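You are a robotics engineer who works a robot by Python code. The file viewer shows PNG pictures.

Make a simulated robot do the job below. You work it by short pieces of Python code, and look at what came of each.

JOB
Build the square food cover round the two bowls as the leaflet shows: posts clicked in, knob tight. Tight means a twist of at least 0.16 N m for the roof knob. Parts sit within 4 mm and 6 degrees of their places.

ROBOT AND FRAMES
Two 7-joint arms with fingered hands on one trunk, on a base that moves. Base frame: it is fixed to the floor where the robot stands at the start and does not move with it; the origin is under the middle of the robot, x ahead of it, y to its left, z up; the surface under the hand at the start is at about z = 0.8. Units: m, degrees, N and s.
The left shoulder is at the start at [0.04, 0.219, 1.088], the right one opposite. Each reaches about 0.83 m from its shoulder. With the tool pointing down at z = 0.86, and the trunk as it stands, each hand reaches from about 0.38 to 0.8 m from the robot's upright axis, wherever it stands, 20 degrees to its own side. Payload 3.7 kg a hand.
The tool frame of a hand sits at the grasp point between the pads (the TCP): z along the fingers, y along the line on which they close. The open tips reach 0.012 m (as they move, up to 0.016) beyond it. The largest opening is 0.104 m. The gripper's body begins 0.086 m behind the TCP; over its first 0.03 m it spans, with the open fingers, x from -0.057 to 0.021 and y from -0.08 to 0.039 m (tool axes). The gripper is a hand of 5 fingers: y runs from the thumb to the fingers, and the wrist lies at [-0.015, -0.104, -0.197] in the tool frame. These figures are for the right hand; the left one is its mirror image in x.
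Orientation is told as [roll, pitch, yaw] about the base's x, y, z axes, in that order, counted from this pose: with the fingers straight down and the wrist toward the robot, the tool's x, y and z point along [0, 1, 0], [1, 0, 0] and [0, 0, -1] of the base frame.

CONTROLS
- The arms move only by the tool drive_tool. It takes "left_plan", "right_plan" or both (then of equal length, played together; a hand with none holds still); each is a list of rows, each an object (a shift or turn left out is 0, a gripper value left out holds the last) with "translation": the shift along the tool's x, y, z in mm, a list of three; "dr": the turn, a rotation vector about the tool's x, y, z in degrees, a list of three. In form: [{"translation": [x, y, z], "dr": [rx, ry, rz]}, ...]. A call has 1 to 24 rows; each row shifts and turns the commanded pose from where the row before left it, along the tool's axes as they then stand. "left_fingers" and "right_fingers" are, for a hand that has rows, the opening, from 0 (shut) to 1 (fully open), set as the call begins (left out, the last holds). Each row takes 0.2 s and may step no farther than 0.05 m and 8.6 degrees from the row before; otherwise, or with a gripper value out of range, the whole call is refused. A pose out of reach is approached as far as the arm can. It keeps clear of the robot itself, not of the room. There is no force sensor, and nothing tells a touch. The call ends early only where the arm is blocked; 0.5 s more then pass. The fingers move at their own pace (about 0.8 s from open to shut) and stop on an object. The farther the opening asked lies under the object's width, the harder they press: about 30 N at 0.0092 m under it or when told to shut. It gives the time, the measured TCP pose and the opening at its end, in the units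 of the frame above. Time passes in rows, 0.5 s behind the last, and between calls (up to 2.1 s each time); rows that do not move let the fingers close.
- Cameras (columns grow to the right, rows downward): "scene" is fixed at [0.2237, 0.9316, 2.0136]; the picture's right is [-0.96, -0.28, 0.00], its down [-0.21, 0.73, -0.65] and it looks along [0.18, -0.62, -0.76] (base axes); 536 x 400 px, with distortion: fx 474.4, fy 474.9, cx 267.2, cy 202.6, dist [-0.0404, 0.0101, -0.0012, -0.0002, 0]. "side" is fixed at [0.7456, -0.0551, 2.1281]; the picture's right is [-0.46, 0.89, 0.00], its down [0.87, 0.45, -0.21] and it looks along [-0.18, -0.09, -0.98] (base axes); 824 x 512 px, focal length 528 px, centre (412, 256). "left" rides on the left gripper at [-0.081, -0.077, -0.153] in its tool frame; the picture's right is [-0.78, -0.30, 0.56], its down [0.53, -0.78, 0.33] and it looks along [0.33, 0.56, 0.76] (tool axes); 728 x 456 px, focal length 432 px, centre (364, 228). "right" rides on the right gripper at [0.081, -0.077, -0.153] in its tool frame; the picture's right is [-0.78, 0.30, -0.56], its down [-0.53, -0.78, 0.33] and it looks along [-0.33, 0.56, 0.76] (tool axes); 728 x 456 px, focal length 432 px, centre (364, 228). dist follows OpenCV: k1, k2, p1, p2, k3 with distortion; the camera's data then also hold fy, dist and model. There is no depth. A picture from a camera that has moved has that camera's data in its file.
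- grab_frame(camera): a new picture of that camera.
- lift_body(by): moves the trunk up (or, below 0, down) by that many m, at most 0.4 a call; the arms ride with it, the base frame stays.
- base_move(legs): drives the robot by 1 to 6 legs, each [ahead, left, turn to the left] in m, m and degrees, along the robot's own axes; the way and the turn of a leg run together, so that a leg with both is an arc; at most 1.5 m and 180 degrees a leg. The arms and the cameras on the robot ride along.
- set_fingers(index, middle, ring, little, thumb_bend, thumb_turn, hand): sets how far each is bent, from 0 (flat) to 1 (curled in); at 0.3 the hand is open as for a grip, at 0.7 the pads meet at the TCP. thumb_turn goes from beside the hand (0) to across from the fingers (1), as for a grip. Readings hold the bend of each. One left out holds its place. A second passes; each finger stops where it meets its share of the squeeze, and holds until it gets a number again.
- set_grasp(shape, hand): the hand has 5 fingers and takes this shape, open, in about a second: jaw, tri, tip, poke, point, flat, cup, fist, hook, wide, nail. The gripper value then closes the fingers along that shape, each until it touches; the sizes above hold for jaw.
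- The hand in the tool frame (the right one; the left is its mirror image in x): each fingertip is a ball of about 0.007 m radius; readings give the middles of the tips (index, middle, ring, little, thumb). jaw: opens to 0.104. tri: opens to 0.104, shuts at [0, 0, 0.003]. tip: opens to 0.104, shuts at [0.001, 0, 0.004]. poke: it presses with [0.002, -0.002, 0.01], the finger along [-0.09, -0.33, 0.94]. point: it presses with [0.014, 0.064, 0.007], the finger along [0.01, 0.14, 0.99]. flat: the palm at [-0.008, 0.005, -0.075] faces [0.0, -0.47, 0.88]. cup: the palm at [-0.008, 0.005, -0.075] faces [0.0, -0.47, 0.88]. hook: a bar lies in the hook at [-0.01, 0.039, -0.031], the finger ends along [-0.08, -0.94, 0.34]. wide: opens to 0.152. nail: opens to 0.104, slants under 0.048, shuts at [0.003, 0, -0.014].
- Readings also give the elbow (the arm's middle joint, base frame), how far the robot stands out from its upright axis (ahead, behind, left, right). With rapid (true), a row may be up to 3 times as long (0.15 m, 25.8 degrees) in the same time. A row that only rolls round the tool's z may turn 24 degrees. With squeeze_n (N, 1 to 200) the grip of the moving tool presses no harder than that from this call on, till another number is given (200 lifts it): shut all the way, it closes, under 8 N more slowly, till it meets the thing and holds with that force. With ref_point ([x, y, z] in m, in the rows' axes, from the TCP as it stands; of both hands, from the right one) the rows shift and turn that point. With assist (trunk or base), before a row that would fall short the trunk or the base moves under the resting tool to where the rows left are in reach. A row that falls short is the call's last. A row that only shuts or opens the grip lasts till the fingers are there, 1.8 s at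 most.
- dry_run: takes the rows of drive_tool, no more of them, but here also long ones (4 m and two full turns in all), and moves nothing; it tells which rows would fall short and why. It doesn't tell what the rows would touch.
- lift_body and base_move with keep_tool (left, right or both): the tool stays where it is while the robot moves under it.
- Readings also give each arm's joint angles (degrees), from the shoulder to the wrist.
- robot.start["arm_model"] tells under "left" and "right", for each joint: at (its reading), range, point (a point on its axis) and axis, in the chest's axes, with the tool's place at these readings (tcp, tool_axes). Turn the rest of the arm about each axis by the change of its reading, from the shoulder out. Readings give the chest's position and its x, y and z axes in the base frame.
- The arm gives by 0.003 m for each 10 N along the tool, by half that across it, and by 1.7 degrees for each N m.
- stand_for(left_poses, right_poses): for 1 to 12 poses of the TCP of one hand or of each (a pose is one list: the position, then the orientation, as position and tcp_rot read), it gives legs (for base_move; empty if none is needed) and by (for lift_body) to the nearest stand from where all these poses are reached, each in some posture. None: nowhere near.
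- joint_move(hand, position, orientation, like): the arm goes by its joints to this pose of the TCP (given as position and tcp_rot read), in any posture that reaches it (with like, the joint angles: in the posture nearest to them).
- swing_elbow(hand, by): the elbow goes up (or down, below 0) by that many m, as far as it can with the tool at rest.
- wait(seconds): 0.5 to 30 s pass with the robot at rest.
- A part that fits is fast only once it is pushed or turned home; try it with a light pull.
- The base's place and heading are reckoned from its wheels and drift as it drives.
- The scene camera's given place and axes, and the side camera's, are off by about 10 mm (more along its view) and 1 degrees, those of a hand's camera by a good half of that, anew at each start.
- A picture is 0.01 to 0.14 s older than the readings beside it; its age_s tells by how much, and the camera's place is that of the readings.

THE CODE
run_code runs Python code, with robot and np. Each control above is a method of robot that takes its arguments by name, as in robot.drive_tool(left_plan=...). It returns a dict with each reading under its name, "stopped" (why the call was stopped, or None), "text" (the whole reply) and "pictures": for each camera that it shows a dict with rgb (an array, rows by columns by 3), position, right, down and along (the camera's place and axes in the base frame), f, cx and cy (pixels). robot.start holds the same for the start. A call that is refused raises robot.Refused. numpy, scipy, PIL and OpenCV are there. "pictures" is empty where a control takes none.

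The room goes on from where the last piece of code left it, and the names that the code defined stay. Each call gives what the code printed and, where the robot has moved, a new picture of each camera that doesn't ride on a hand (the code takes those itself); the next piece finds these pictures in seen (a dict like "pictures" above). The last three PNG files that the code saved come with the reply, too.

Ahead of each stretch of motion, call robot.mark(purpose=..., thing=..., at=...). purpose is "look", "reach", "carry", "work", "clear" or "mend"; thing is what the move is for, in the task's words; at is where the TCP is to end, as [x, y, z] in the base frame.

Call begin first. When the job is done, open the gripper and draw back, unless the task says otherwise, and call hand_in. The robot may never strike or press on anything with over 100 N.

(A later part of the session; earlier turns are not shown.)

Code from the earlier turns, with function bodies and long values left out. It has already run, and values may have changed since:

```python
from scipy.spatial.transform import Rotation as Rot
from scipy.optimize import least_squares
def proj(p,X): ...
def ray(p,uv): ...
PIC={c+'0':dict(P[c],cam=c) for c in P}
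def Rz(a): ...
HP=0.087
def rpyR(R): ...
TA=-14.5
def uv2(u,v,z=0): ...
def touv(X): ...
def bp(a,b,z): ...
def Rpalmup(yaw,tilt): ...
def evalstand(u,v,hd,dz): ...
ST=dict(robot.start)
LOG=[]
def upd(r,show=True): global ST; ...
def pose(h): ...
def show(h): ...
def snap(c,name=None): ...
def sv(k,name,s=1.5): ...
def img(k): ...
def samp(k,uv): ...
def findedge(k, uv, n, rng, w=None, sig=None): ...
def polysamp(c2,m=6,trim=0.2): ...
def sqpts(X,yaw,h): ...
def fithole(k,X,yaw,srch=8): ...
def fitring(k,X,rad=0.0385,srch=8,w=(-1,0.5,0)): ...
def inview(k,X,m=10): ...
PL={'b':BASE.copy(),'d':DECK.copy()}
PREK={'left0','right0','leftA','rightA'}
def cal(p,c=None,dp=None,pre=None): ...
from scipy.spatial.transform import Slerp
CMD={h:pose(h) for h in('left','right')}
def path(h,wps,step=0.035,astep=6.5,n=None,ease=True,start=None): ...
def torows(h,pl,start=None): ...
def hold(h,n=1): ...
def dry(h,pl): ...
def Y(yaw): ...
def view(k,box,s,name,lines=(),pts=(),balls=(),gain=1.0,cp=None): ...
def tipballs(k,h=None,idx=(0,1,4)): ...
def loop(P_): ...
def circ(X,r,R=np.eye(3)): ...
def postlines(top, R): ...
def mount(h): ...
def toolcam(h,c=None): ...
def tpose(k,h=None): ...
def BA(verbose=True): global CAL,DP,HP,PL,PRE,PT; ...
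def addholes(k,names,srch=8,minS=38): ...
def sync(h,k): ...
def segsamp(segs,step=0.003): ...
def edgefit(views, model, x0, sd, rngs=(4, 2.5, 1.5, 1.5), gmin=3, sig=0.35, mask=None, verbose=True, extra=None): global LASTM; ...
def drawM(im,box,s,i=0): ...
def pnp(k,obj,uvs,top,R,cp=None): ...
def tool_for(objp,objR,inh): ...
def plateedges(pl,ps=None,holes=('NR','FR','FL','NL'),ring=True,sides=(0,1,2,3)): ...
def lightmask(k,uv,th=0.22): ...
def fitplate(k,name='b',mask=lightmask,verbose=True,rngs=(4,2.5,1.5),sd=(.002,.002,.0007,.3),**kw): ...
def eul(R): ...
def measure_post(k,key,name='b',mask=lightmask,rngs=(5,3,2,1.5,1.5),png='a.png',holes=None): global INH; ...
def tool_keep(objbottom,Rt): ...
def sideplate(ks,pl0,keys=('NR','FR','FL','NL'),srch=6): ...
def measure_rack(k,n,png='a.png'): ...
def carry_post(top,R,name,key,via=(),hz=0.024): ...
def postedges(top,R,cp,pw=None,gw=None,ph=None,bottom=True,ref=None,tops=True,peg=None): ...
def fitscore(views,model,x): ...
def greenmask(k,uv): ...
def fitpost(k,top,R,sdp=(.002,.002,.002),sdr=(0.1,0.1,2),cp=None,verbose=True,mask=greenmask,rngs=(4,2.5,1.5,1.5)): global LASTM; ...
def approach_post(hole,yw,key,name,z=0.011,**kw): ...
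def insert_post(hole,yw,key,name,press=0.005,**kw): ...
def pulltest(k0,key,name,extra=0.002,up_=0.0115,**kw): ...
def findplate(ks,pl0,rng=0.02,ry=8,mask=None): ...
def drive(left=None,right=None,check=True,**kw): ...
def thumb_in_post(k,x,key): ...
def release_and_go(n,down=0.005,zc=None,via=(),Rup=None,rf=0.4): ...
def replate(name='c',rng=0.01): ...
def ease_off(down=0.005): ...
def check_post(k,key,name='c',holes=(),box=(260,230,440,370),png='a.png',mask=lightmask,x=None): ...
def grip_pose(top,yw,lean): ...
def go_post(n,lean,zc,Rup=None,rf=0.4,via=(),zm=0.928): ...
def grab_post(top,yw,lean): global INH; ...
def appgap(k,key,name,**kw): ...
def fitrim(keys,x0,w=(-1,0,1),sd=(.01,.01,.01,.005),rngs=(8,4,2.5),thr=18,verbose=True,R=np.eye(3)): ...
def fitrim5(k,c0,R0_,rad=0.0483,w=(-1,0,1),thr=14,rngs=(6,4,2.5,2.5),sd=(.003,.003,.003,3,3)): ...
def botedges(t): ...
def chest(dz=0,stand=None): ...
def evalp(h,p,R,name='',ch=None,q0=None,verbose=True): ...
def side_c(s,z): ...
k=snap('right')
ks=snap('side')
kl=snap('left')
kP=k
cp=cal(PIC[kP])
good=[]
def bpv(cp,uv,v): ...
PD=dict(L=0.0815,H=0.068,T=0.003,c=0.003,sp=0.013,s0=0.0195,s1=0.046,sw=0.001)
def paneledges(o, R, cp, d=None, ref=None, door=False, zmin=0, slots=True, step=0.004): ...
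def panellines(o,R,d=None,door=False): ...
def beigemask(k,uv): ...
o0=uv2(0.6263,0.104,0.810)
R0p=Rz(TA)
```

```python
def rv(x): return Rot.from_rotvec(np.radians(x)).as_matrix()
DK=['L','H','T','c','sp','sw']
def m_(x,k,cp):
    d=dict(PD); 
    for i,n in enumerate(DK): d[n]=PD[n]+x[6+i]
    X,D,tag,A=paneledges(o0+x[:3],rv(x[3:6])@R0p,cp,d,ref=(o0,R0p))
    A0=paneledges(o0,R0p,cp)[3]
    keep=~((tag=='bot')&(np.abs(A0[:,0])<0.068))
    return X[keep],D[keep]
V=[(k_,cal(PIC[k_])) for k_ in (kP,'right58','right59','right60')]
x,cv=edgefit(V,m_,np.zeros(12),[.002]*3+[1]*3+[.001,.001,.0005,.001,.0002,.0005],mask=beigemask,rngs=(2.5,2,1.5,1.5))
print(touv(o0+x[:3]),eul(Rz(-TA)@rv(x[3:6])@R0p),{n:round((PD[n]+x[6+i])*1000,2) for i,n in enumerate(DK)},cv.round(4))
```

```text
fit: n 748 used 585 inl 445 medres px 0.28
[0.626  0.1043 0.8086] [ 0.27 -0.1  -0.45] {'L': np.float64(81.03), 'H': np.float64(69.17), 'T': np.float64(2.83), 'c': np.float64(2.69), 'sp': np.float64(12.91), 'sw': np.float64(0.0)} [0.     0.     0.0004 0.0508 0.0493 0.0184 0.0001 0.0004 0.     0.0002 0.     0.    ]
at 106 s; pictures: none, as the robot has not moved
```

```python
def findridge(k,uv,n,rng,hw=2.2):
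    t=np.arange(-rng-hw-0.5,rng+hw+0.51,0.25); tg=np.stack([-n[:,1],n[:,0]],-1); pts=uv[:,None]+t[None,:,None]*n[:,None]
    V=((samp(k,pts)+samp(k,pts+0.8*tg[:,None])+samp(k,pts-0.8*tg[:,None]))/3).mean(-1); m=int(round(hw/0.25))
    from scipy.ndimage import gaussian_filter1d
    Vs=gaussian_filter1d(V,2,axis=1,mode='nearest')
    g=np.minimum(V[:,2*m:],V[:,:-2*m])*0.5+0.25*(V[:,2*m:]+V[:,:-2*m])-Vs[:,m:-m]; tt=t[m:-m]
    i=np.clip((g*np.exp(-0.5*(tt/(rng*1.3))**2)).argmax(1),1,len(tt)-2); a=np.arange(len(uv))
    d=g[a,i-1]-2*g[a,i]+g[a,i+1]; off=np.where(d<-1e-6,0.5*(g[a,i-1]-g[a,i+1])/np.where(d<-1e-6,d,-1),0).clip(-1,1)
    H,W=img(k).shape[:2]; ok=(uv[:,0]>3)&(uv[:,0]<W-3)&(uv[:,1]>3)&(uv[:,1]<H-3)&(i>1)&(i<len(tt)-2)
    return tt[i]+off*0.25,np.where(ok,g[a,i],0)
def edgefit2(views,model,x0,sd,rngs=(4,2.5,1.5,1.5),gmin=3,sig=0.35,mask=None,verbose=True,extra=None,prior=None):
    x=np.array(x0,float); x0=x.copy() if prior is None else np.array(prior,float); sd=np.array(sd,float); npri=len(x)
    def loss(z):
        r=np.empty((3,len(z))); r[0]=np.log1p(z); r[1]=1/(1+z); r[2]=-r[1]**2
        r[0,:npri]=z[:npri]; r[1,:npri]=1; r[2,:npri]=0; return r
    for rg in rngs:
        M=[]
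        for k,cp in views:
            X,D,rid=model(x,k,cp); uv=proj(cp,X); t=proj(cp,X+1e-4*D)-uv; t/=np.linalg.norm(t,axis=1)[:,None]; n=np.c_[t[:,1],-t[:,0]]
            d,g=findedge(k,uv,n,rg)
            if rid.any(): d[rid],g[rid]=findridge(k,uv[rid],n[rid],rg)
            w=np.clip((g-gmin)/8,0,1)**0.5
            if mask is not None: w=w*mask(k,uv)
            M.append((uv+d[:,None]*n,n,w))
        def res(x):
            r=[(x-x0)/sd]
            for (k,cp),(m,n,w) in zip(views,M): r.append(((proj(cp,model(x,k,cp)[0])-m)*n).sum(1)*w/sig)
            if extra: r.append(extra(x))
            return np.concatenate(r)
        s=least_squares(res,x,loss=loss,f_scale=1.5 if rg<3 else 3,x_scale=sd,max_nfev=25); x=s.x
    W=np.concatenate([m[2] for m in M]); r=res(x)[len(x):][:len(W)]
    cov=np.sqrt(np.diag(np.linalg.pinv(s.jac.T@s.jac))); sc=(W*np.exp(-0.5*(r*sig/np.maximum(W,1e-3)/0.5)**2)).sum()
    if verbose: print('  fit: n',len(W),'used',(W>0.3).sum(),'inl',((np.abs(r)<1.6)&(W>0.3)).sum(),'medres px',(np.median(np.abs(r[W>0.3]))*sig).round(2))
    global LASTM; LASTM=M
    return x,cov,sc
from functools import lru_cache
def panelpts(d,sy,ex,door=False,rack=False):
    L,H,T,c=d['L'],d['H'],d['T']/2,d['c']; A=[];D=[];tag=[]
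    def seg(a,b,n,t):
        a=np.array(a,float);b=np.array(b,float)
        A.append(a+np.linspace(0,1,n)[:,None]*(b-a)); D.append(np.tile((b-a)/np.linalg.norm(b-a),(n,1))); tag.extend([t]*n)
    m=c+0.002
    seg((-L+m,sy*T,H),(L-m,sy*T,H),30,'top'); seg((-L+m,-sy*T,H),(L-m,-sy*T,H),30,'top2')
    if rack:
        for s in(-1,1): seg((s*0.068,sy*T,0),(s*(L-m),sy*T,0),6,'bot')
    else: seg((-L+m,sy*T,0),(L-m,sy*T,0),40,'bot')
    for s in (-1,1):
        seg((s*L,sy*T,m),(s*L,sy*T,H-m),16,'end')
        if s==ex: seg((s*L,-sy*T,m),(s*L,-sy*T,H-m),12,'end2')
        seg((s*(L-0.35*c),sy*T,0.65*c),(s*(L-0.65*c),sy*T,0.35*c),2,'ch'); seg((s*(L-0.35*c),-sy*T,H-0.65*c),(s*(L-0.65*c),-sy*T,H-0.35*c),2,'ch')
    if not door:
        for i in range(-4,5): seg((i*d['sp'],sy*(T+d['so']),d['s0']+0.003),(i*d['sp'],sy*(T+d['so']),d['s1']-0.003),5,'slot')
    return np.vstack(A),np.vstack(D),np.array(tag)
def panelside(o,R,cp):
    cc=R.T@(cp['position']-o); return np.sign(cc[1]),(np.sign(cc[0]) if abs(cc[0])>0.0815+0.02 else 0)
PD.update(so=0.0,H=0.0688,c=0.0028); DK=['L','H','T','c','sp','so']
def m_(x,k,cp):
    d=dict(PD)
    for i,n in enumerate(DK): d[n]=PD[n]+x[6+i]
    A,D,tag=panelpts(d,*panelside(o0,R0p,cp),rack=True); R=rv(x[3:6])@R0p
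    return o0+x[:3]+A@R.T,D@R.T,tag=='slot'
x0=np.zeros(12); x0[:6]=x[:6]
x,cv,sc=edgefit2(V,m_,x0,[.002]*3+[1]*3+[.001,.001,.0005,.001,.0002,.0005],mask=beigemask,rngs=(2.5,2,1.5,1.5))
print(touv(o0+x[:3]),eul(Rz(-TA)@rv(x[3:6])@R0p),{n:round(float(PD[n]+x[6+i])*1000,2) for i,n in enumerate(DK)},cv.round(4))
d=dict(PD)
for i,n in enumerate(DK): d[n]=PD[n]+x[6+i]
box=(130,210,420,410); im=view(kP,box,4.5,None,lines=panellines(o0+x[:3],rv(x[3:6])@R0p,d)[:2]); drawM(im,box,4.5,0).save('a.png')
box=(150,0,320,330); im=view('right59',box,3.5,None,lines=panellines(o0+x[:3],rv(x[3:6])@R0p,d)[:2]); drawM(im,box,3.5,2).save('b.png')
```

```text
fit: n 664 used 506 inl 380 medres px 0.28
[0.6264 0.1041 0.8089] [ 0.09 -0.06 -0.49] {'L': 81.48, 'H': 68.85, 'T': 2.83, 'c': 2.75, 'sp': 12.86, 'so': 0.3} [0.0001 0.     0.0002 0.0464 0.0475 0.0183 0.0001 0.0002 0.     0.0002 0.     0.    ]
at 106 s; pictures: a.png, b.png
```

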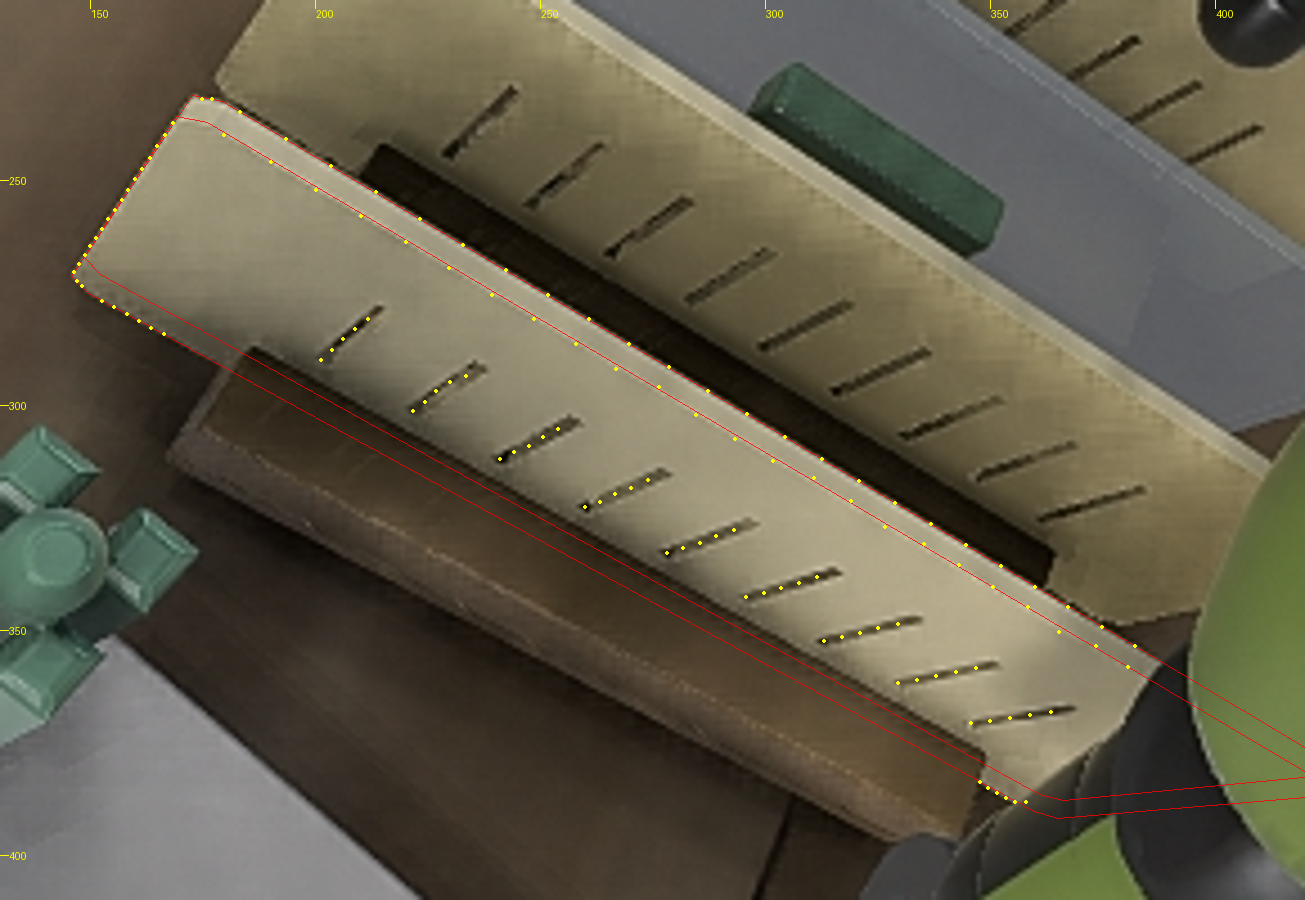

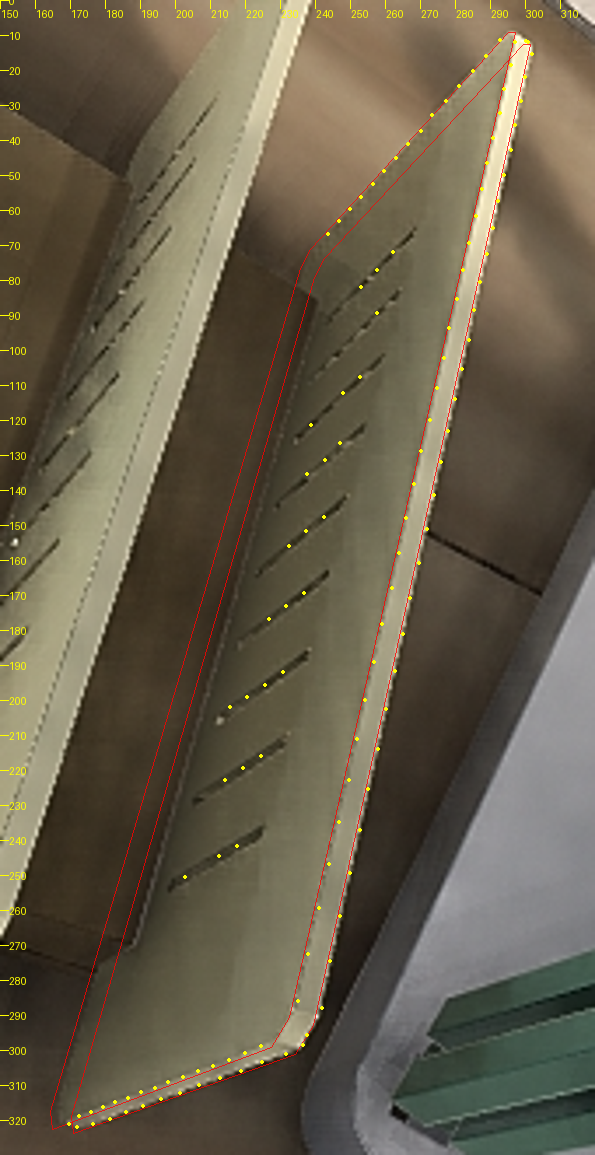

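```python
PD.update(s0=0.021,s1=0.048,T=0.0033,sp=0.01286,so=0.0001)
vi={k_:i for i,(k_,_) in enumerate(V)}
def m_(x,k,cp):
    d=dict(PD)
    for i,n in enumerate(DK): d[n]=PD[n]+x[6+i]
    A,D,tag=panelpts(d,*panelside(o0,R0p,cp),rack=True); R=rv(x[3:6])@R0p; j=12+3*vi[k]
    return o0+x[:3]+x[j:j+3]+A@R.T,D@R.T,tag=='slot'
x0=np.zeros(24); x0[:6]=x[:6]
x,cv,sc=edgefit2(V,m_,x0,[.002]*3+[1]*3+[.001,.001,.0005,.001,.0002,.0003]+[.0005]*12,mask=beigemask,rngs=(2.5,2,1.5,1.5))
print(touv(o0+x[:3]),eul(Rz(-TA)@rv(x[3:6])@R0p),{n:round(float(PD[n]+x[6+i])*1000,2) for i,n in enumerate(DK)},cv.round(4)[:12],(x[12:]*1000).round(1))
d=dict(PD)
for i,n in enumerate(DK): d[n]=PD[n]+x[6+i]
box=(130,210,420,410); im=view(kP,box,4.5,None,lines=panellines(o0+x[:3]+x[12:15],rv(x[3:6])@R0p,d)[:2]); drawM(im,box,4.5,0).save('a.png')
```

```text
fit: n 664 used 544 inl 525 medres px 0.13
[0.6266 0.1039 0.8093] [-0.03 -0.01 -0.49] {'L': 81.39, 'H': 68.41, 'T': 2.85, 'c': 2.87, 'sp': 12.85, 'so': 0.23} [0.0004 0.0003 0.0007 0.044  0.0386 0.0178 0.0002 0.0003 0.     0.0001 0.     0.    ] [-0.4  0.1 -0.   0.6 -0.2 -0.3  0.3 -0.3  0.2 -0.5  0.4  0.1]
at 106 s; pictures: a.png
```

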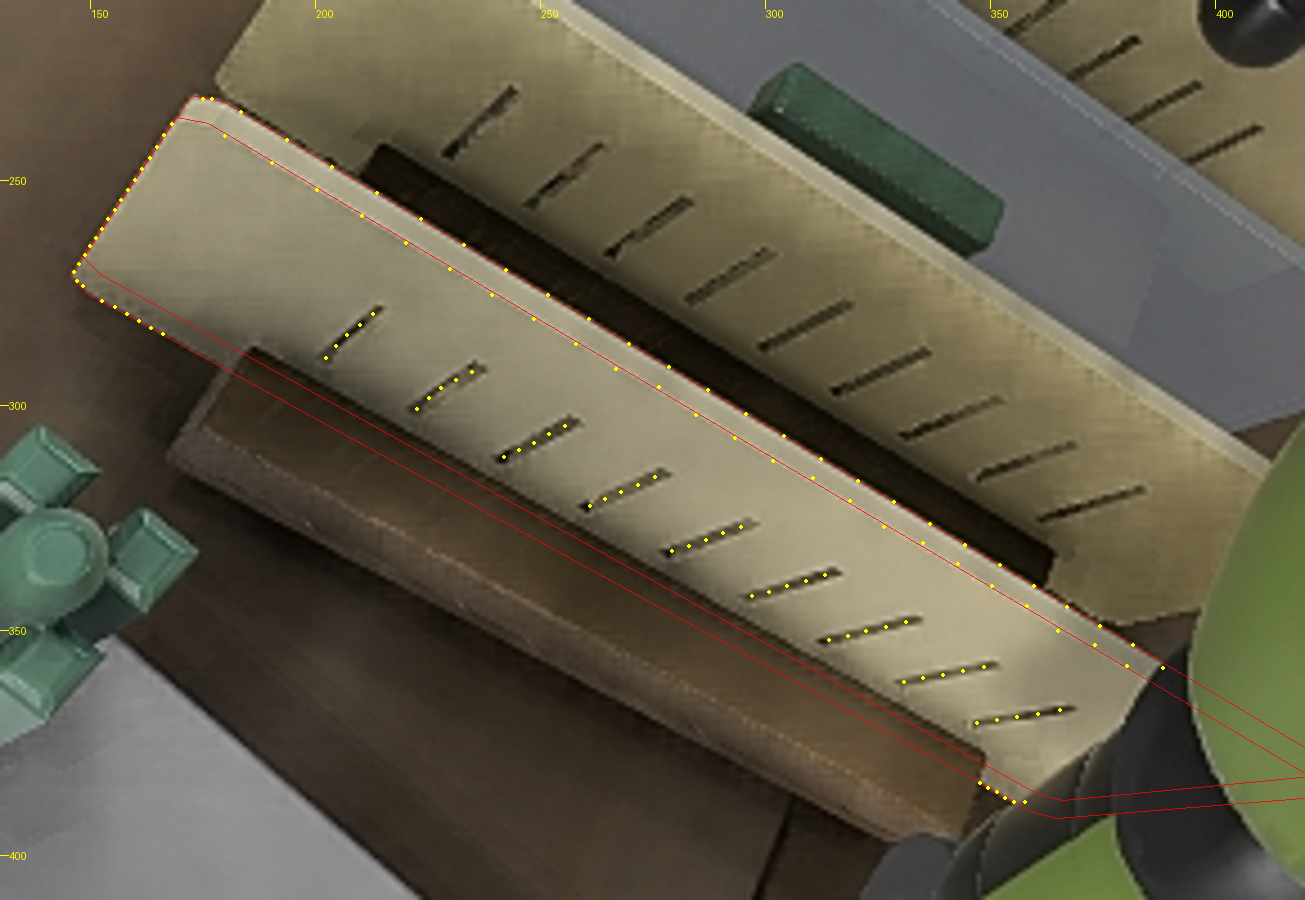

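```python
PD.update(L=0.0814,H=0.0684,T=0.003,c=0.0029,sp=0.01285,so=0.0001)
def fitpanel(k,o,R,sdp=(.002,.002,.002),sdr=(2,2,2),door=False,rack=False,rngs=(4,2.5,1.5,1.5),mask=beigemask,verbose=True,drop=(),extra=None):
    cp=cal(PIC[k]); A,D,tag=panelpts(PD,*panelside(o,R,cp),door=door,rack=rack); kp=~np.isin(tag,drop); A,D,tag=A[kp],D[kp],tag[kp]
    f=lambda x:(o+R@x[:3],R@rv(x[3:]))
    def m(x,k,cp):
        o_,R_=f(x); return o_+A@R_.T,D@R_.T,tag=='slot'
    x,cv,sc=edgefit2([(k,cp)],m,np.zeros(6),list(sdp)+list(sdr),mask=mask,rngs=rngs,verbose=verbose,extra=(lambda x:extra(*f(x))) if extra else None)
    if verbose: print('  panel d',(x[:3]*1000).round(1),x[3:].round(2),'sd',(cv[:3]*1000).round(2),cv[3:].round(2),'score',round(sc))
    return f(x)+(sc,)
oP,RP,_=fitpanel(kP,o0+x[:3],rv(x[3:6])@R0p,sdp=(.001,.001,.0005),sdr=(.3,.3,1),rack=True)
print(touv(oP),eul(Rz(-TA)@RP))
RACK={0:(oP,RP)}
GD=0.013  # tip centres under the top edge
def panel_grip(o,R,lean=0):
    yw=eul(R)[2]; Rg=Rz(yw)@Rot.from_euler('y',lean,degrees=True).as_matrix()@Y(90)
    return o+R@[0,0,PD['H']-GD]-Rg@[0,0,0.003],Rg
tg,Rg=panel_grip(oP,RP); print(tg,rpyR(Rg))
sync('right',kP); p,R=CMD['right']
robot.mark(purpose='reach',thing='panel',at=list(tg))
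drive(right=[(tg+[0,0,z],Rg) for z in (0.050,0.042,0.032,0.021,0.009,0.0)],rf=0.13)
k=snap('right'); o,Rr,_=fitpanel(k,oP,RP,sdp=(.002,.002,.001),sdr=(.5,.5,1),rack=True); print((panel_grip(o,Rr)[0]-tpose(k)[0])*1000); show('right')
box=(100,130,480,420); im=view(k,box,3.5,None,lines=panellines(o,Rr)[:2],balls=tipballs(k)); drawM(im,box,3.5).save('a.png')
```

```text
fit: n 157 used 126 inl 115 medres px 0.09
  panel d [-0.3  0.   0.2] [ 0.16 -0.05 -0.02] sd [0.08 0.06 0.19] [0.06 0.11 0.05] score 110
[0.6263 0.1039 0.8095] [ 0.13 -0.06 -0.51]
[ 0.6323 -0.0563  0.8679] [ 0.    0.   74.99]
right 6 rows; meas-cmd mm [2.8 2.9 7.5] deg [ 0.45 -0.64  0.11] gap 0.0165 elbow [ 0.457 -0.224  1.092]
  fit: n 157 used 104 inl 91 medres px 0.1
  panel d [ 0.7 -0.6 -0.5] [-2.31 -0.05 -0.09] sd [0.07 0.06 0.16] [0.06 0.09 0.04] score 89
[-1.2602 -1.5542 -8.2466]
right t 107.7 pos [ 0.6351 -0.0534  0.8754] uv [0.6282 0.1073 0.8754] rpy [-0.5, -0.6, 75.1] gap 0.0165 
   q [74.2, 34.1, -83.9, 88.0, 101.7, -56.9, -43.7] elbow uv [ 0.4565 -0.2244  1.0924] chest z 1.165
   bend [0.68, 0.69, 0.96, 0.97, 0.64, 1.0] tips [[8.8, 11.0, 2.6], [-9.1, 11.4, 2.1], [-24.7, -6.7, -55.5], [-36.1, -8.3, -62.3], [1.6, -12.1, 0.7]]
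at 108 s; pictures: scene, side, a.png
```

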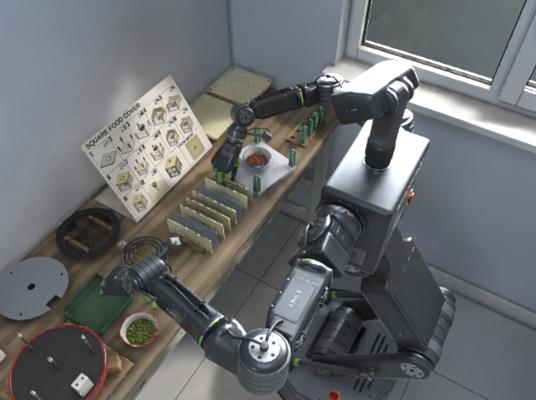

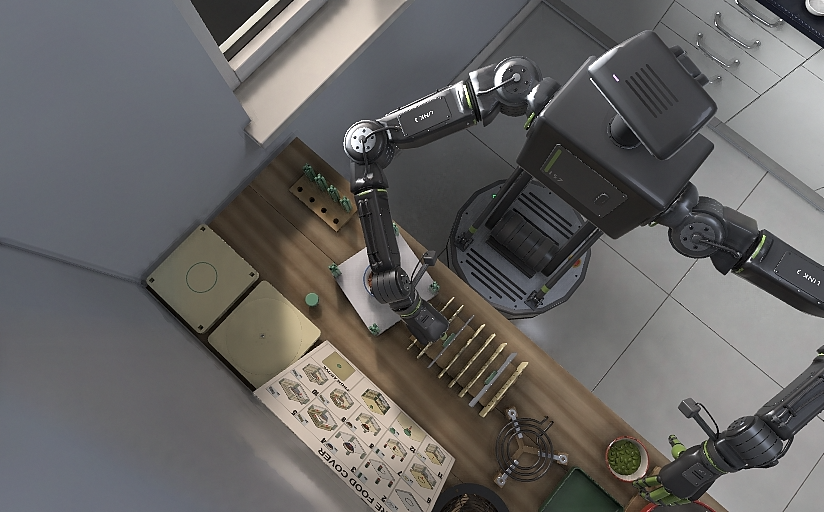

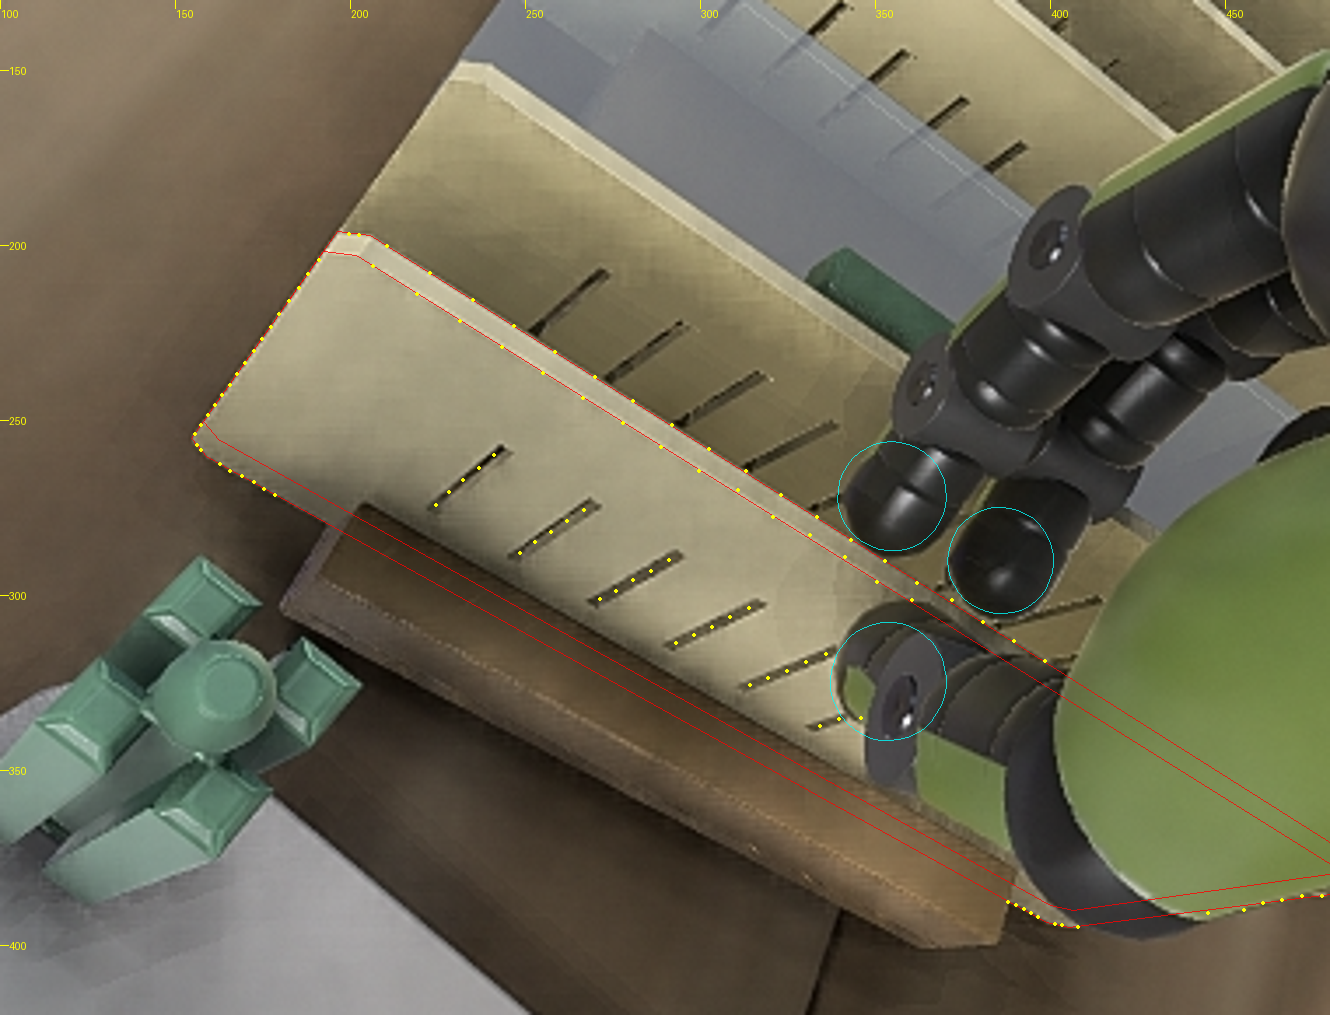

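```python
kB=k
tc=toolcam('right')
def bpx(uv,x):
    d=ray(tc,uv); o=tc['position']; return ((o+d*(x-o[0])/d[0])*1000).round(1)
print('index DIP',bpx((365,240),0.016),'PIP',bpx((401,199),0.016),'thumb IP',bpx((358,332),0.009))
o2,R2,_=fitpanel(kP,oP+RP@[0,0.033,0],RP,sdp=(.003,.003,.0005),sdr=(1,.3,1),rack=True,drop=('bot',)); print(touv(o2),eul(Rz(-TA)@R2))
o2b,R2b,_=fitpanel(kB,o2,R2,sdp=(.003,.003,.001),sdr=(3,.5,1),rack=True,drop=('bot',)); print(touv(o2b),eul(Rz(-TA)@R2b))
p,R=tpose(kB); print('P2 top in tool',R.T@(o2b+R2b@[0,0,PD['H']]-p)*1000,'P1 top',R.T@(o+Rr@[0,0,PD['H']]-p)*1000)
view(kB,(310,170,470,380),6,'a.png',lines=panellines(o2b,R2b)[:2],gain=1.6)
```

```text
index DIP [ 16.   18.8 -11.4] PIP [ 16.   32.7 -30.7] thumb IP [  9.  -22.4 -18.8]
  fit: n 145 used 122 inl 119 medres px 0.08
  panel d [ 0.  -0.5 -0.1] [-0.03 -0.03 -0.1 ] sd [0.08 0.11 0.23] [0.15 0.1  0.06] score 114
[0.6266 0.1365 0.8095] [ 0.1  -0.09 -0.61]
  fit: n 145 used 55 inl 50 medres px 0.1
  panel d [ 0.8 -0.8  2.9] [ 1.31  0.04 -0.02] sd [0.08 0.38 0.66] [0.66 0.11 0.12] score 48
[0.6275 0.1356 0.8124] [ 1.41 -0.05 -0.63]
P2 top in tool [ 0.5087 26.7356 -4.886 ] P1 top [ 0.8246 -1.3131 -1.7658]
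at 108 s; pictures: a.png
```

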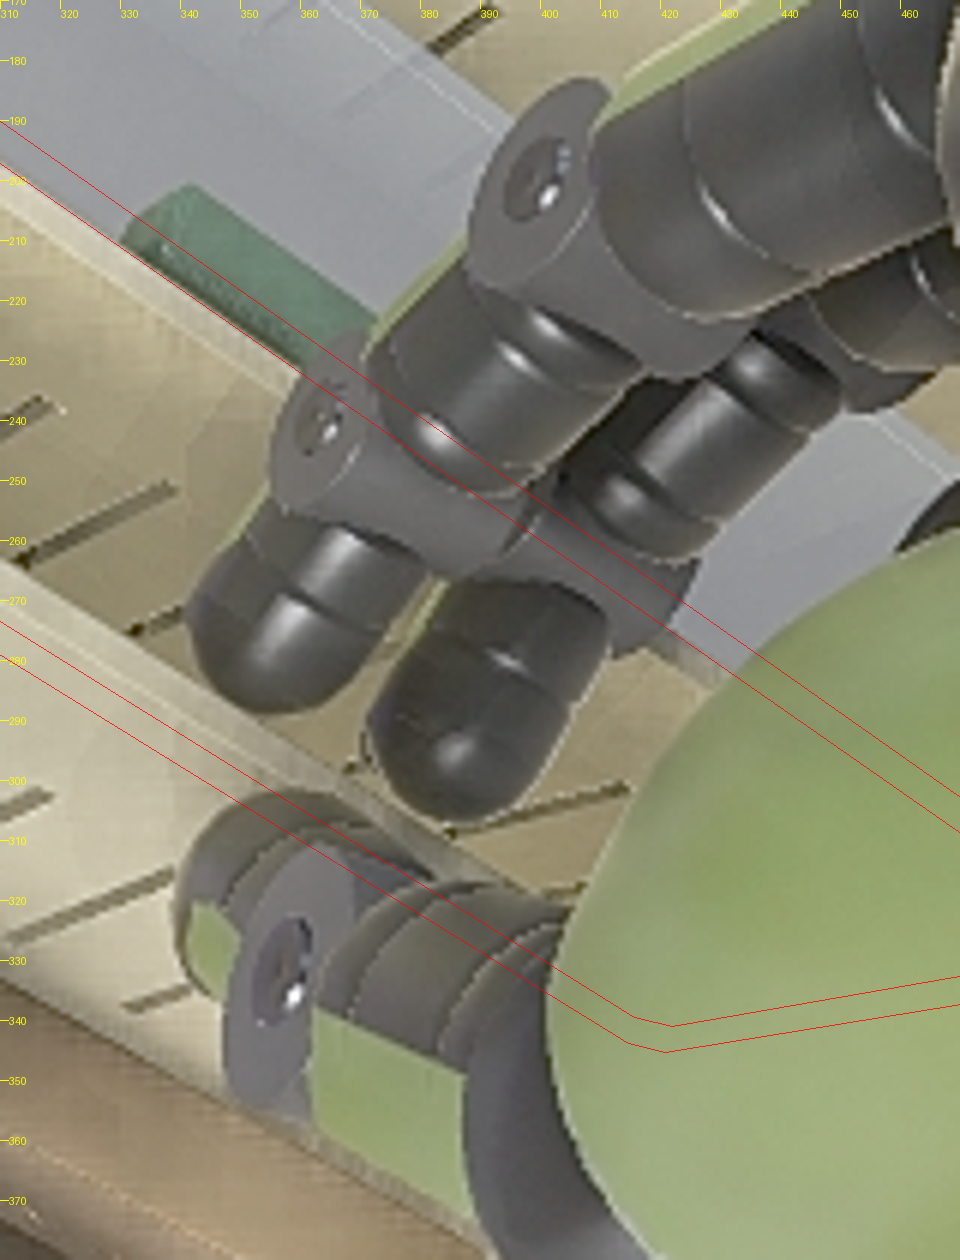

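```python
last=None
for L_ in LOG:
    if L_.get('right_shape')=='tri' and L_['clock']!=last:
        last=L_['clock']; t=np.array(L_['right_fingertips'])*1000
        print(L_['clock'],L_['right_finger_gap'],L_['right_bend'],t[0].round(1),t[1].round(1),t[4].round(1),np.array(L_['right_position']))
print(ST['text'])
```

```text
4.7 0.102 [0.31, 0.3, 0.93, 0.92, 0.3, 0.97] [ 8.5 58.2  2.9] [-9.  58.8  4.4] [ -0.3 -59.1   1.9] [ 0.4216 -0.4803  1.1675]
6.7 0.0307 [0.58, 0.58, 0.95, 0.96, 0.58, 1.0] [ 8.2 23.7  4. ] [-7.7 22.1  4.5] [  0.6 -23.7   3.1] [ 0.5033 -0.3937  1.0219]
9.0 0.0307 [0.58, 0.58, 0.95, 0.96, 0.58, 1.0] [ 8.2 23.7  4. ] [-7.7 22.1  4.5] [  0.6 -23.7   3.1] [ 0.5047 -0.3935  1.0214]
11.1 0.023 [0.6, 0.6, 0.95, 0.96, 0.61, 1.0] [ 9.1 20.4  3.9] [-7.9 20.3  3.9] [ -0.7 -20.9   2.4] [ 0.5075 -0.3894  0.9068]
12.3 0.023 [0.6, 0.6, 0.95, 0.96, 0.61, 1.0] [ 9.1 20.4  3.9] [-7.9 20.3  3.9] [ -0.7 -20.9   2.4] [ 0.506  -0.3933  0.8671]
13.3 0.0082 [0.66, 0.71, 0.97, 0.98, 0.67, 1.0] [ 9.2 11.1  4.2] [-9.3  5.8  1.4] [-1.8 -7.6  0. ] [ 0.5082 -0.3906  0.8673]
15.8 0.0003 [0.64, 0.72, 1.0, 1.0, 0.71, 1.0] [ 9.8 10.5  6. ] [-9.5  0.3  2.2] [-1.5 -4.2  0.9] [ 0.6316 -0.3057  0.917 ]
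17.1 0.0003 [0.65, 0.72, 1.0, 1.0, 0.71, 1.0] [11.  10.   6.3] [-8.1 -0.9  2. ] [-0.8 -2.8  0.7] [ 0.6262 -0.3046  0.8931]
18.2 0.0003 [0.65, 0.72, 1.0, 1.0, 0.71, 1.0] [11.  10.   6.3] [-8.9 -0.1  1.7] [-0.8 -2.8  0.7] [ 0.6266 -0.3062  0.8798]
19.3 0.0003 [0.64, 0.72, 1.0, 1.0, 0.71, 1.0] [10.7  9.7  5.9] [-8.9 -0.1  1.7] [-0.8 -2.8  0.7] [ 0.6256 -0.3058  0.8739]
20.4 0.0003 [0.64, 0.72, 1.0, 1.0, 0.71, 1.0] [10.9 10.8  6.6] [-8.9 -0.1  1.7] [ 0. -3.  1.] [ 0.6233 -0.3057  0.8723]
21.2 0.0003 [0.64, 0.72, 1.0, 1.0, 0.71, 1.0] [10.9 10.8  6.6] [-8.9 -0.1  1.7] [ 0. -3.  1.] [ 0.6242 -0.307   0.8727]
22.0 0.0003 [0.64, 0.72, 1.0, 1.0, 0.71, 1.0] [10.9 10.8  6.6] [-8.9 -0.1  1.7] [ 0. -3.  1.] [ 0.6233 -0.3058  0.8756]
22.6 0.0003 [0.64, 0.72, 1.0, 1.0, 0.71, 1.0] [10.9 10.8  6.6] [-8.9 -0.1  1.7] [ 0. -3.  1.] [ 0.6234 -0.308   0.8733]
106.0 0.0991 [0.3, 0.3, 0.92, 0.93, 0.34, 0.97] [ 9.4 59.7  2.7] [-8.8 58.7  4.3] [  0.  -60.2   2.5] [ 0.6335 -0.0574  0.9233]
107.7 0.0165 [0.68, 0.69, 0.96, 0.97, 0.64, 1.0] [ 8.8 11.   2.6] [-9.1 11.4  2.1] [  1.6 -12.1   0.7] [ 0.6351 -0.0534  0.8754]
taken
at 108 s; pictures: none, as the robot has not moved
```

```python
p,R=CMD['right']; dv=uv2(0,-1,0); du=uv2(1,0,0)
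drive(right=[(p+0.003*dv+[0,0,0.004],R),(p+0.0045*dv-0.001*du+[0,0,0.002],R),(p+0.0045*dv-0.001*du,R)])
k=snap('right'); o,Rr,_=fitpanel(k,oP,RP,sdp=(.002,.001,.0007),sdr=(2,.5,1),rack=True); print(touv(panel_grip(o,Rr)[0]-tpose(k)[0])*1000); show('right')
p,R=tpose(k); print('P1 top',R.T@(o+Rr@[0,0,PD['H']]-p)*1000)
box=(100,130,480,420); im=view(k,box,3.5,None,lines=panellines(o,Rr)[:2]+panellines(o2,R2)[:2],balls=tipballs(k)); drawM(im,box,3.5).save('a.png')
```

```text
right 3 rows; meas-cmd mm [2.9 0.2 1.2] deg [-0.29  0.08  0.01] gap 0.0146 elbow [ 0.453 -0.227  1.09 ]
  fit: n 157 used 73 inl 60 medres px 0.12
  panel d [ 0.8 -2.2  1.8] [-2.06  0.12 -0.01] sd [0.08 0.11 0.24] [0.11 0.11 0.1 ] score 58
[0.1111 3.9978 1.7736]
right t 108.9 pos [ 0.6331 -0.0602  0.8691] uv [0.628  0.1002 0.8691] rpy [0.0, 0.3, 75.0] gap 0.0146 
   q [73.8, 34.6, -84.2, 88.1, 101.3, -57.3, -43.8] elbow uv [ 0.4526 -0.2274  1.0903] chest z 1.1649
   bend [0.65, 0.64, 0.95, 0.96, 0.64, 1.0] tips [[8.7, 14.3, 4.1], [-9.2, 15.0, 4.5], [-24.7, -6.5, -55.4], [-36.6, -8.0, -62.9], [0.0, -14.9, 3.0]]
P1 top [ -0.1006   4.3738 -11.7899]
at 109 s; pictures: scene, side, a.png
```

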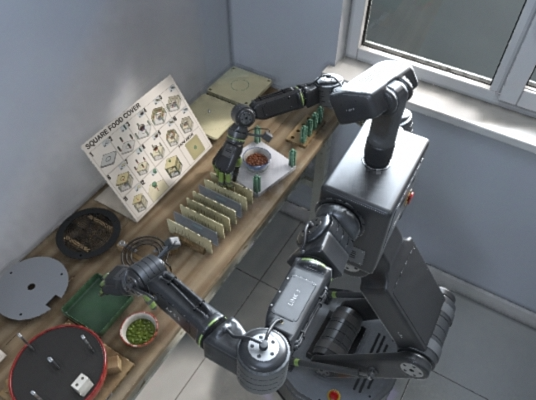

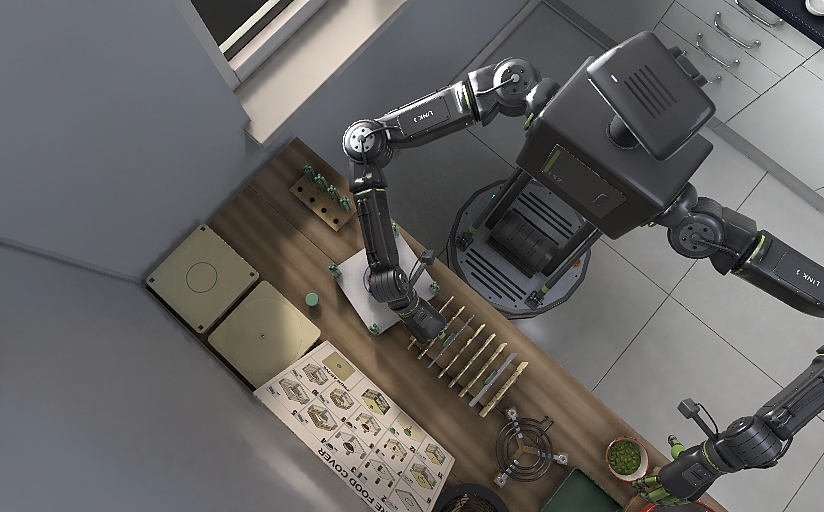

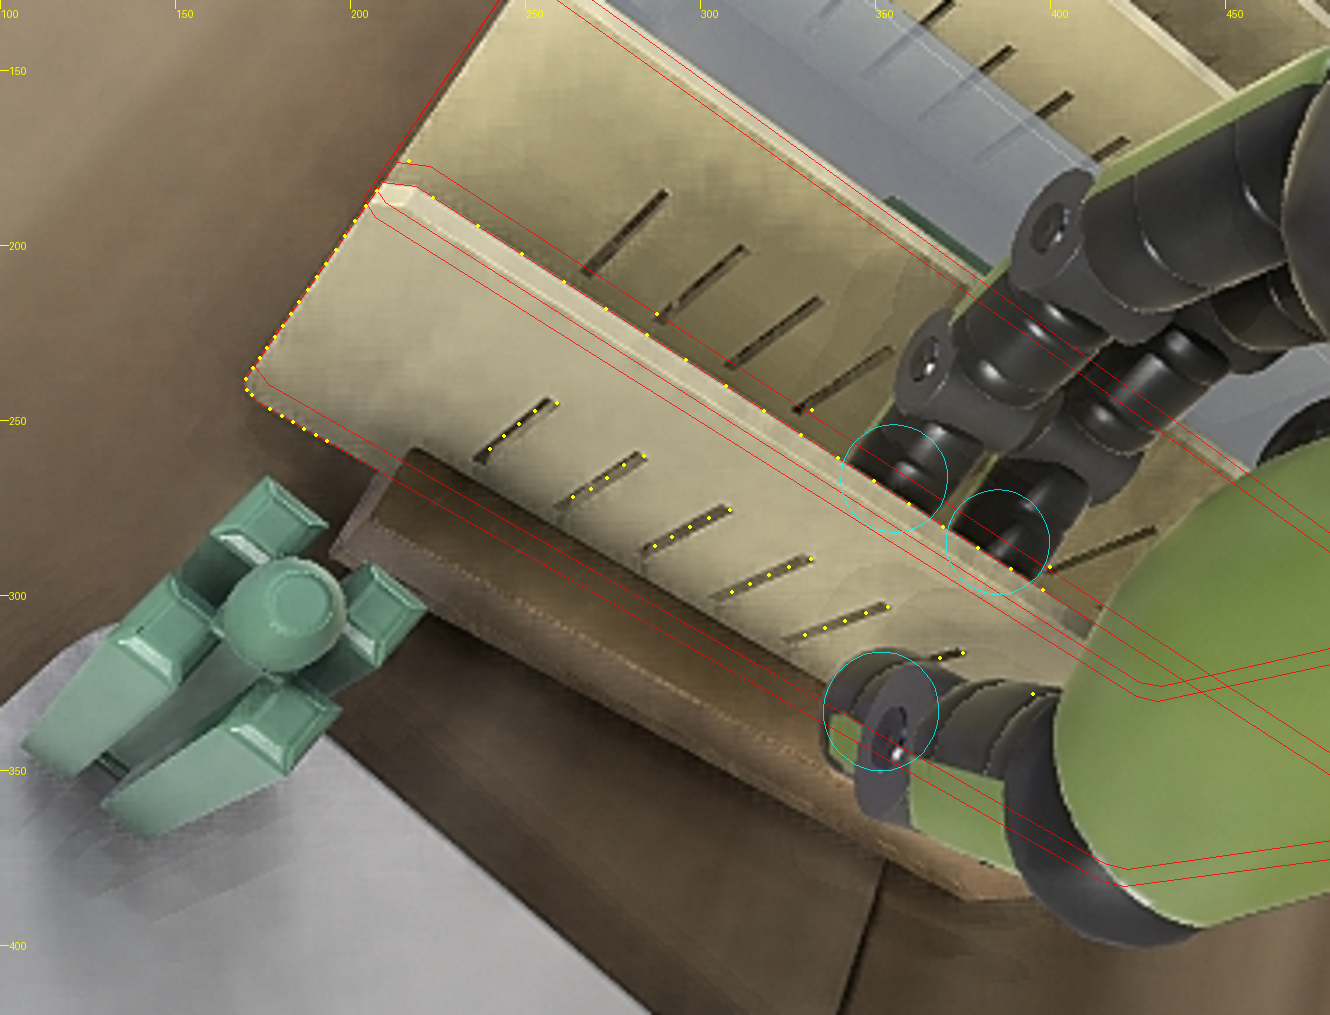

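```python
def fitpanel_ms(k,o,R,pivot=0.0,tilts=(-4,-2,0,2,4),shifts=(0,),verbose=True,**kw):
    global LASTM
    out=[]
    for t in tilts:
        for s in shifts:
            R1=R@rv([t,0,0]); pv=np.array([0,0,pivot]); o1=o+R@pv-R1@pv+R@[0,s,0]
            r=fitpanel(k,o1,R1,verbose=False,**kw); out.append(r+(LASTM,))
    b=max(out,key=lambda r:r[2]); LASTM=b[3]
    if verbose: print('  panel scores',[round(r[2]) for r in out],'d',(R.T@(b[0]-o)*1000).round(1),eul(R.T@b[1]))
    return b[:2]
o,Rr=fitpanel_ms(k,oP,RP,sdp=(.002,.001,.0007),sdr=(2,.5,1),rack=True,rngs=(3,2,1.5)); p,R=tpose(k); top=R.T@(o+Rr@[0,0,PD['H']-GD]-p); print('grip point in tool',top*1000)
sync('right',k); sh=min(top[1],0.0045)
drive(right=[(p+R@[0,sh*a,0],R) for a in (0.3,0.7,1,1)],rf=0.0,squeeze_n=14)
k=snap('right'); o,Rr=fitpanel_ms(k,o,Rr,sdp=(.002,.001,.001),sdr=(2,1,1),rack=True,rngs=(3,2,1.5)); p,R=tpose(k); INP=(R.T@(o-p),R.T@Rr); show('right')
print('grip point in tool',R.T@(o+Rr@[0,0,PD['H']-GD]-p)*1000,eul(Rz(-TA)@Rr))
box=(100,130,480,420); im=view(k,box,3.5,None,lines=panellines(o,Rr)[:2],balls=tipballs(k)); drawM(im,box,3.5).save('a.png')
```

```text
panel scores [37, 58, 58, 79, 58] d [ 0.8 -1.  -1.1] [0.05 0.04 0.07]
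grip point in tool [-0.0263  3.2495  4.0241]
right 4 rows; meas-cmd mm [ 0.1 -0.4  1.3] deg [-0.07  0.07  0.1 ] gap 0.0002 elbow [ 0.454 -0.226  1.09 ]
  panel scores [66, 98, 58, 64, 22] d [-0.3  0.8  2.1] [ 0.17  0.52 -0.16]
right t 110.6 pos [ 0.633  -0.0579  0.8691] uv [0.6273 0.1024 0.8691] rpy [0.0, 0.4, 75.1] gap 0.0002 
   q [73.9, 34.1, -84.3, 88.1, 101.0, -57.3, -43.4] elbow uv [ 0.4544 -0.2261  1.0898] chest z 1.1648
   bend [0.7, 0.7, 0.99, 1.0, 0.7, 1.0] tips [[8.0, 7.1, 4.5], [-7.9, 7.3, 4.0], [-25.0, -6.6, -61.1], [-35.8, -7.0, -67.0], [-1.0, -5.0, 3.0]]
grip point in tool [-0.8673 -0.4489  2.3099] [ 0.35  0.5  -0.6 ]
at 111 s; pictures: scene, side, a.png
```

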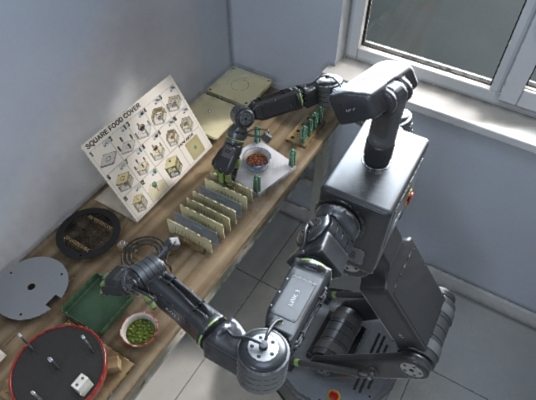

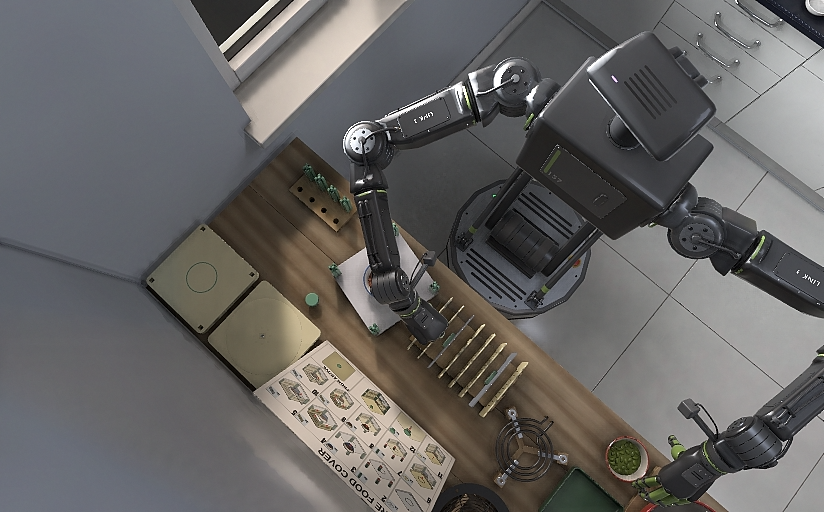

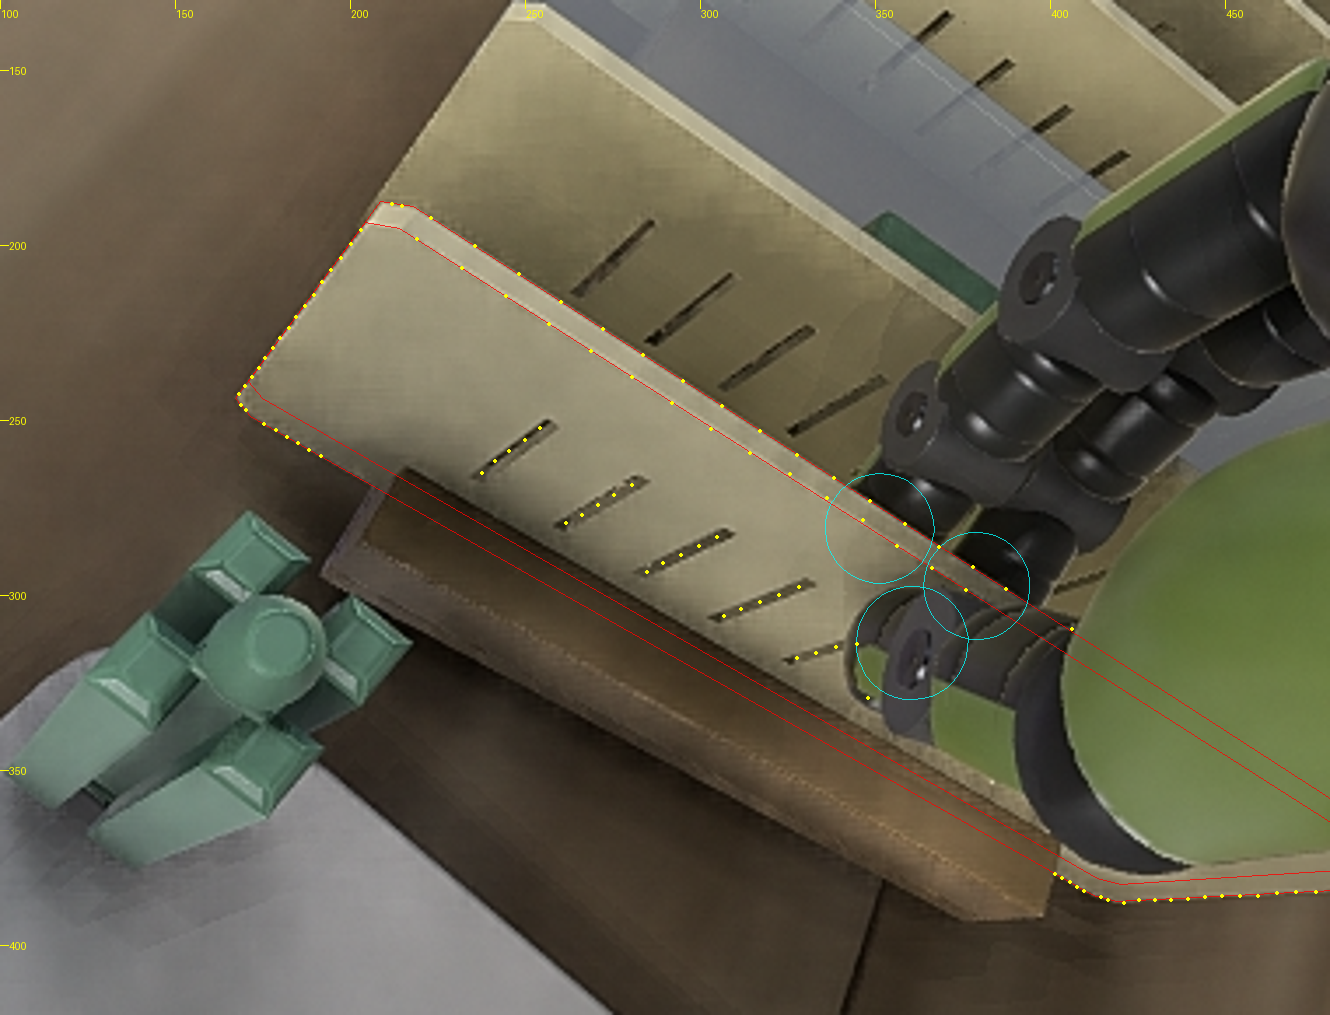

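```python
SIDE={'L':((0,1),0,('NL','FL')),'R':((0,-1),0,('NR','FR')),'B':((1,0),-90,('FL','FR')),'F':((-1,0),-90,('NL','NR'))}
def slot_pose(pl,s):
    (a,b),dy,_=SIDE[s]; return np.array(pl[:3])+Rz(pl[3])@np.array([a*HP,b*HP,0]),Rz(pl[3]+dy)
def carry_panel(o,R,name,s,hz=0.086,via=(),astep=7.5):
    og,Rg=slot_pose(PL[name],s); robot.mark(purpose='carry',thing='door' if s=='F' else 'panel',at=list(tool_for(og,Rg,INP)[0]))
    zc=og[2]+hz
    pl=path('right',[tool_for(o+[0,0,0.012],R,INP)],n=1)+[tool_for(o+[0,0,0.04],R,INP)]
    w=[tool_for(np.r_[o[:2],zc-0.012],R,INP)]
    Rm=Slerp([0,1],Rot.from_matrix([R,Rg]))(0.12).as_matrix(); w+=[tool_for(np.r_[0.85*o[:2]+0.15*og[:2],zc+0.008],Rm,INP)]
    w+=[tool_for(np.array(v[0]),Rz(v[1]),INP) for v in via]+[tool_for(np.r_[og[:2],zc],Rg,INP)]
    pl+=path('right',w,step=0.034,astep=astep,start=pl[-1])
    drive(right=pl); return snap('right')
sync('right',k)
k=carry_panel(o,Rr,'c','L'); show('right')
p,R=tpose(k)
o,Rr=fitpanel_ms(k,p+R@INP[0],R@INP[1],pivot=PD['H']-GD,tilts=(-6,-4,-2,0,2,4,6),sdp=(.002,.002,.002),sdr=(2,2,2),rngs=(3,2,1.5))
box=(100,130,520,440); im=view(k,box,3.2,None,lines=panellines(o,Rr)[:2]); drawM(im,box,3.2).save('a.png'); sv(k,'b.png',1.8)
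```

```text
right 7 rows; meas-cmd mm [ 0.  -2.   1.2] deg [ 0.19  0.22 -0.22] gap 0.0002 elbow [ 0.423 -0.281  1.139]
right t 112.5 pos [ 0.6294 -0.1296  0.9649] uv [0.6418 0.0321 0.9649] rpy [-0.2, 0.7, 61.3] gap 0.0002 
   q [83.6, 46.2, -81.1, 95.8, 102.9, -62.0, -29.9] elbow uv [ 0.423  -0.281   1.1393] chest z 1.1631
   bend [0.7, 0.7, 1.0, 1.0, 0.7, 1.0] tips [[8.0, 7.1, 4.5], [-9.4, 6.1, 3.4], [-25.6, -5.4, -65.0], [-37.1, -4.7, -70.1], [-1.0, -5.0, 3.0]]
  panel scores [124, 123, 124, 124, 123, 37, 39] d [ 0.2 -1.6 -0. ] [-1.73 -0.06 -0.62]
at 112 s; pictures: scene, side, a.png, b.png
```

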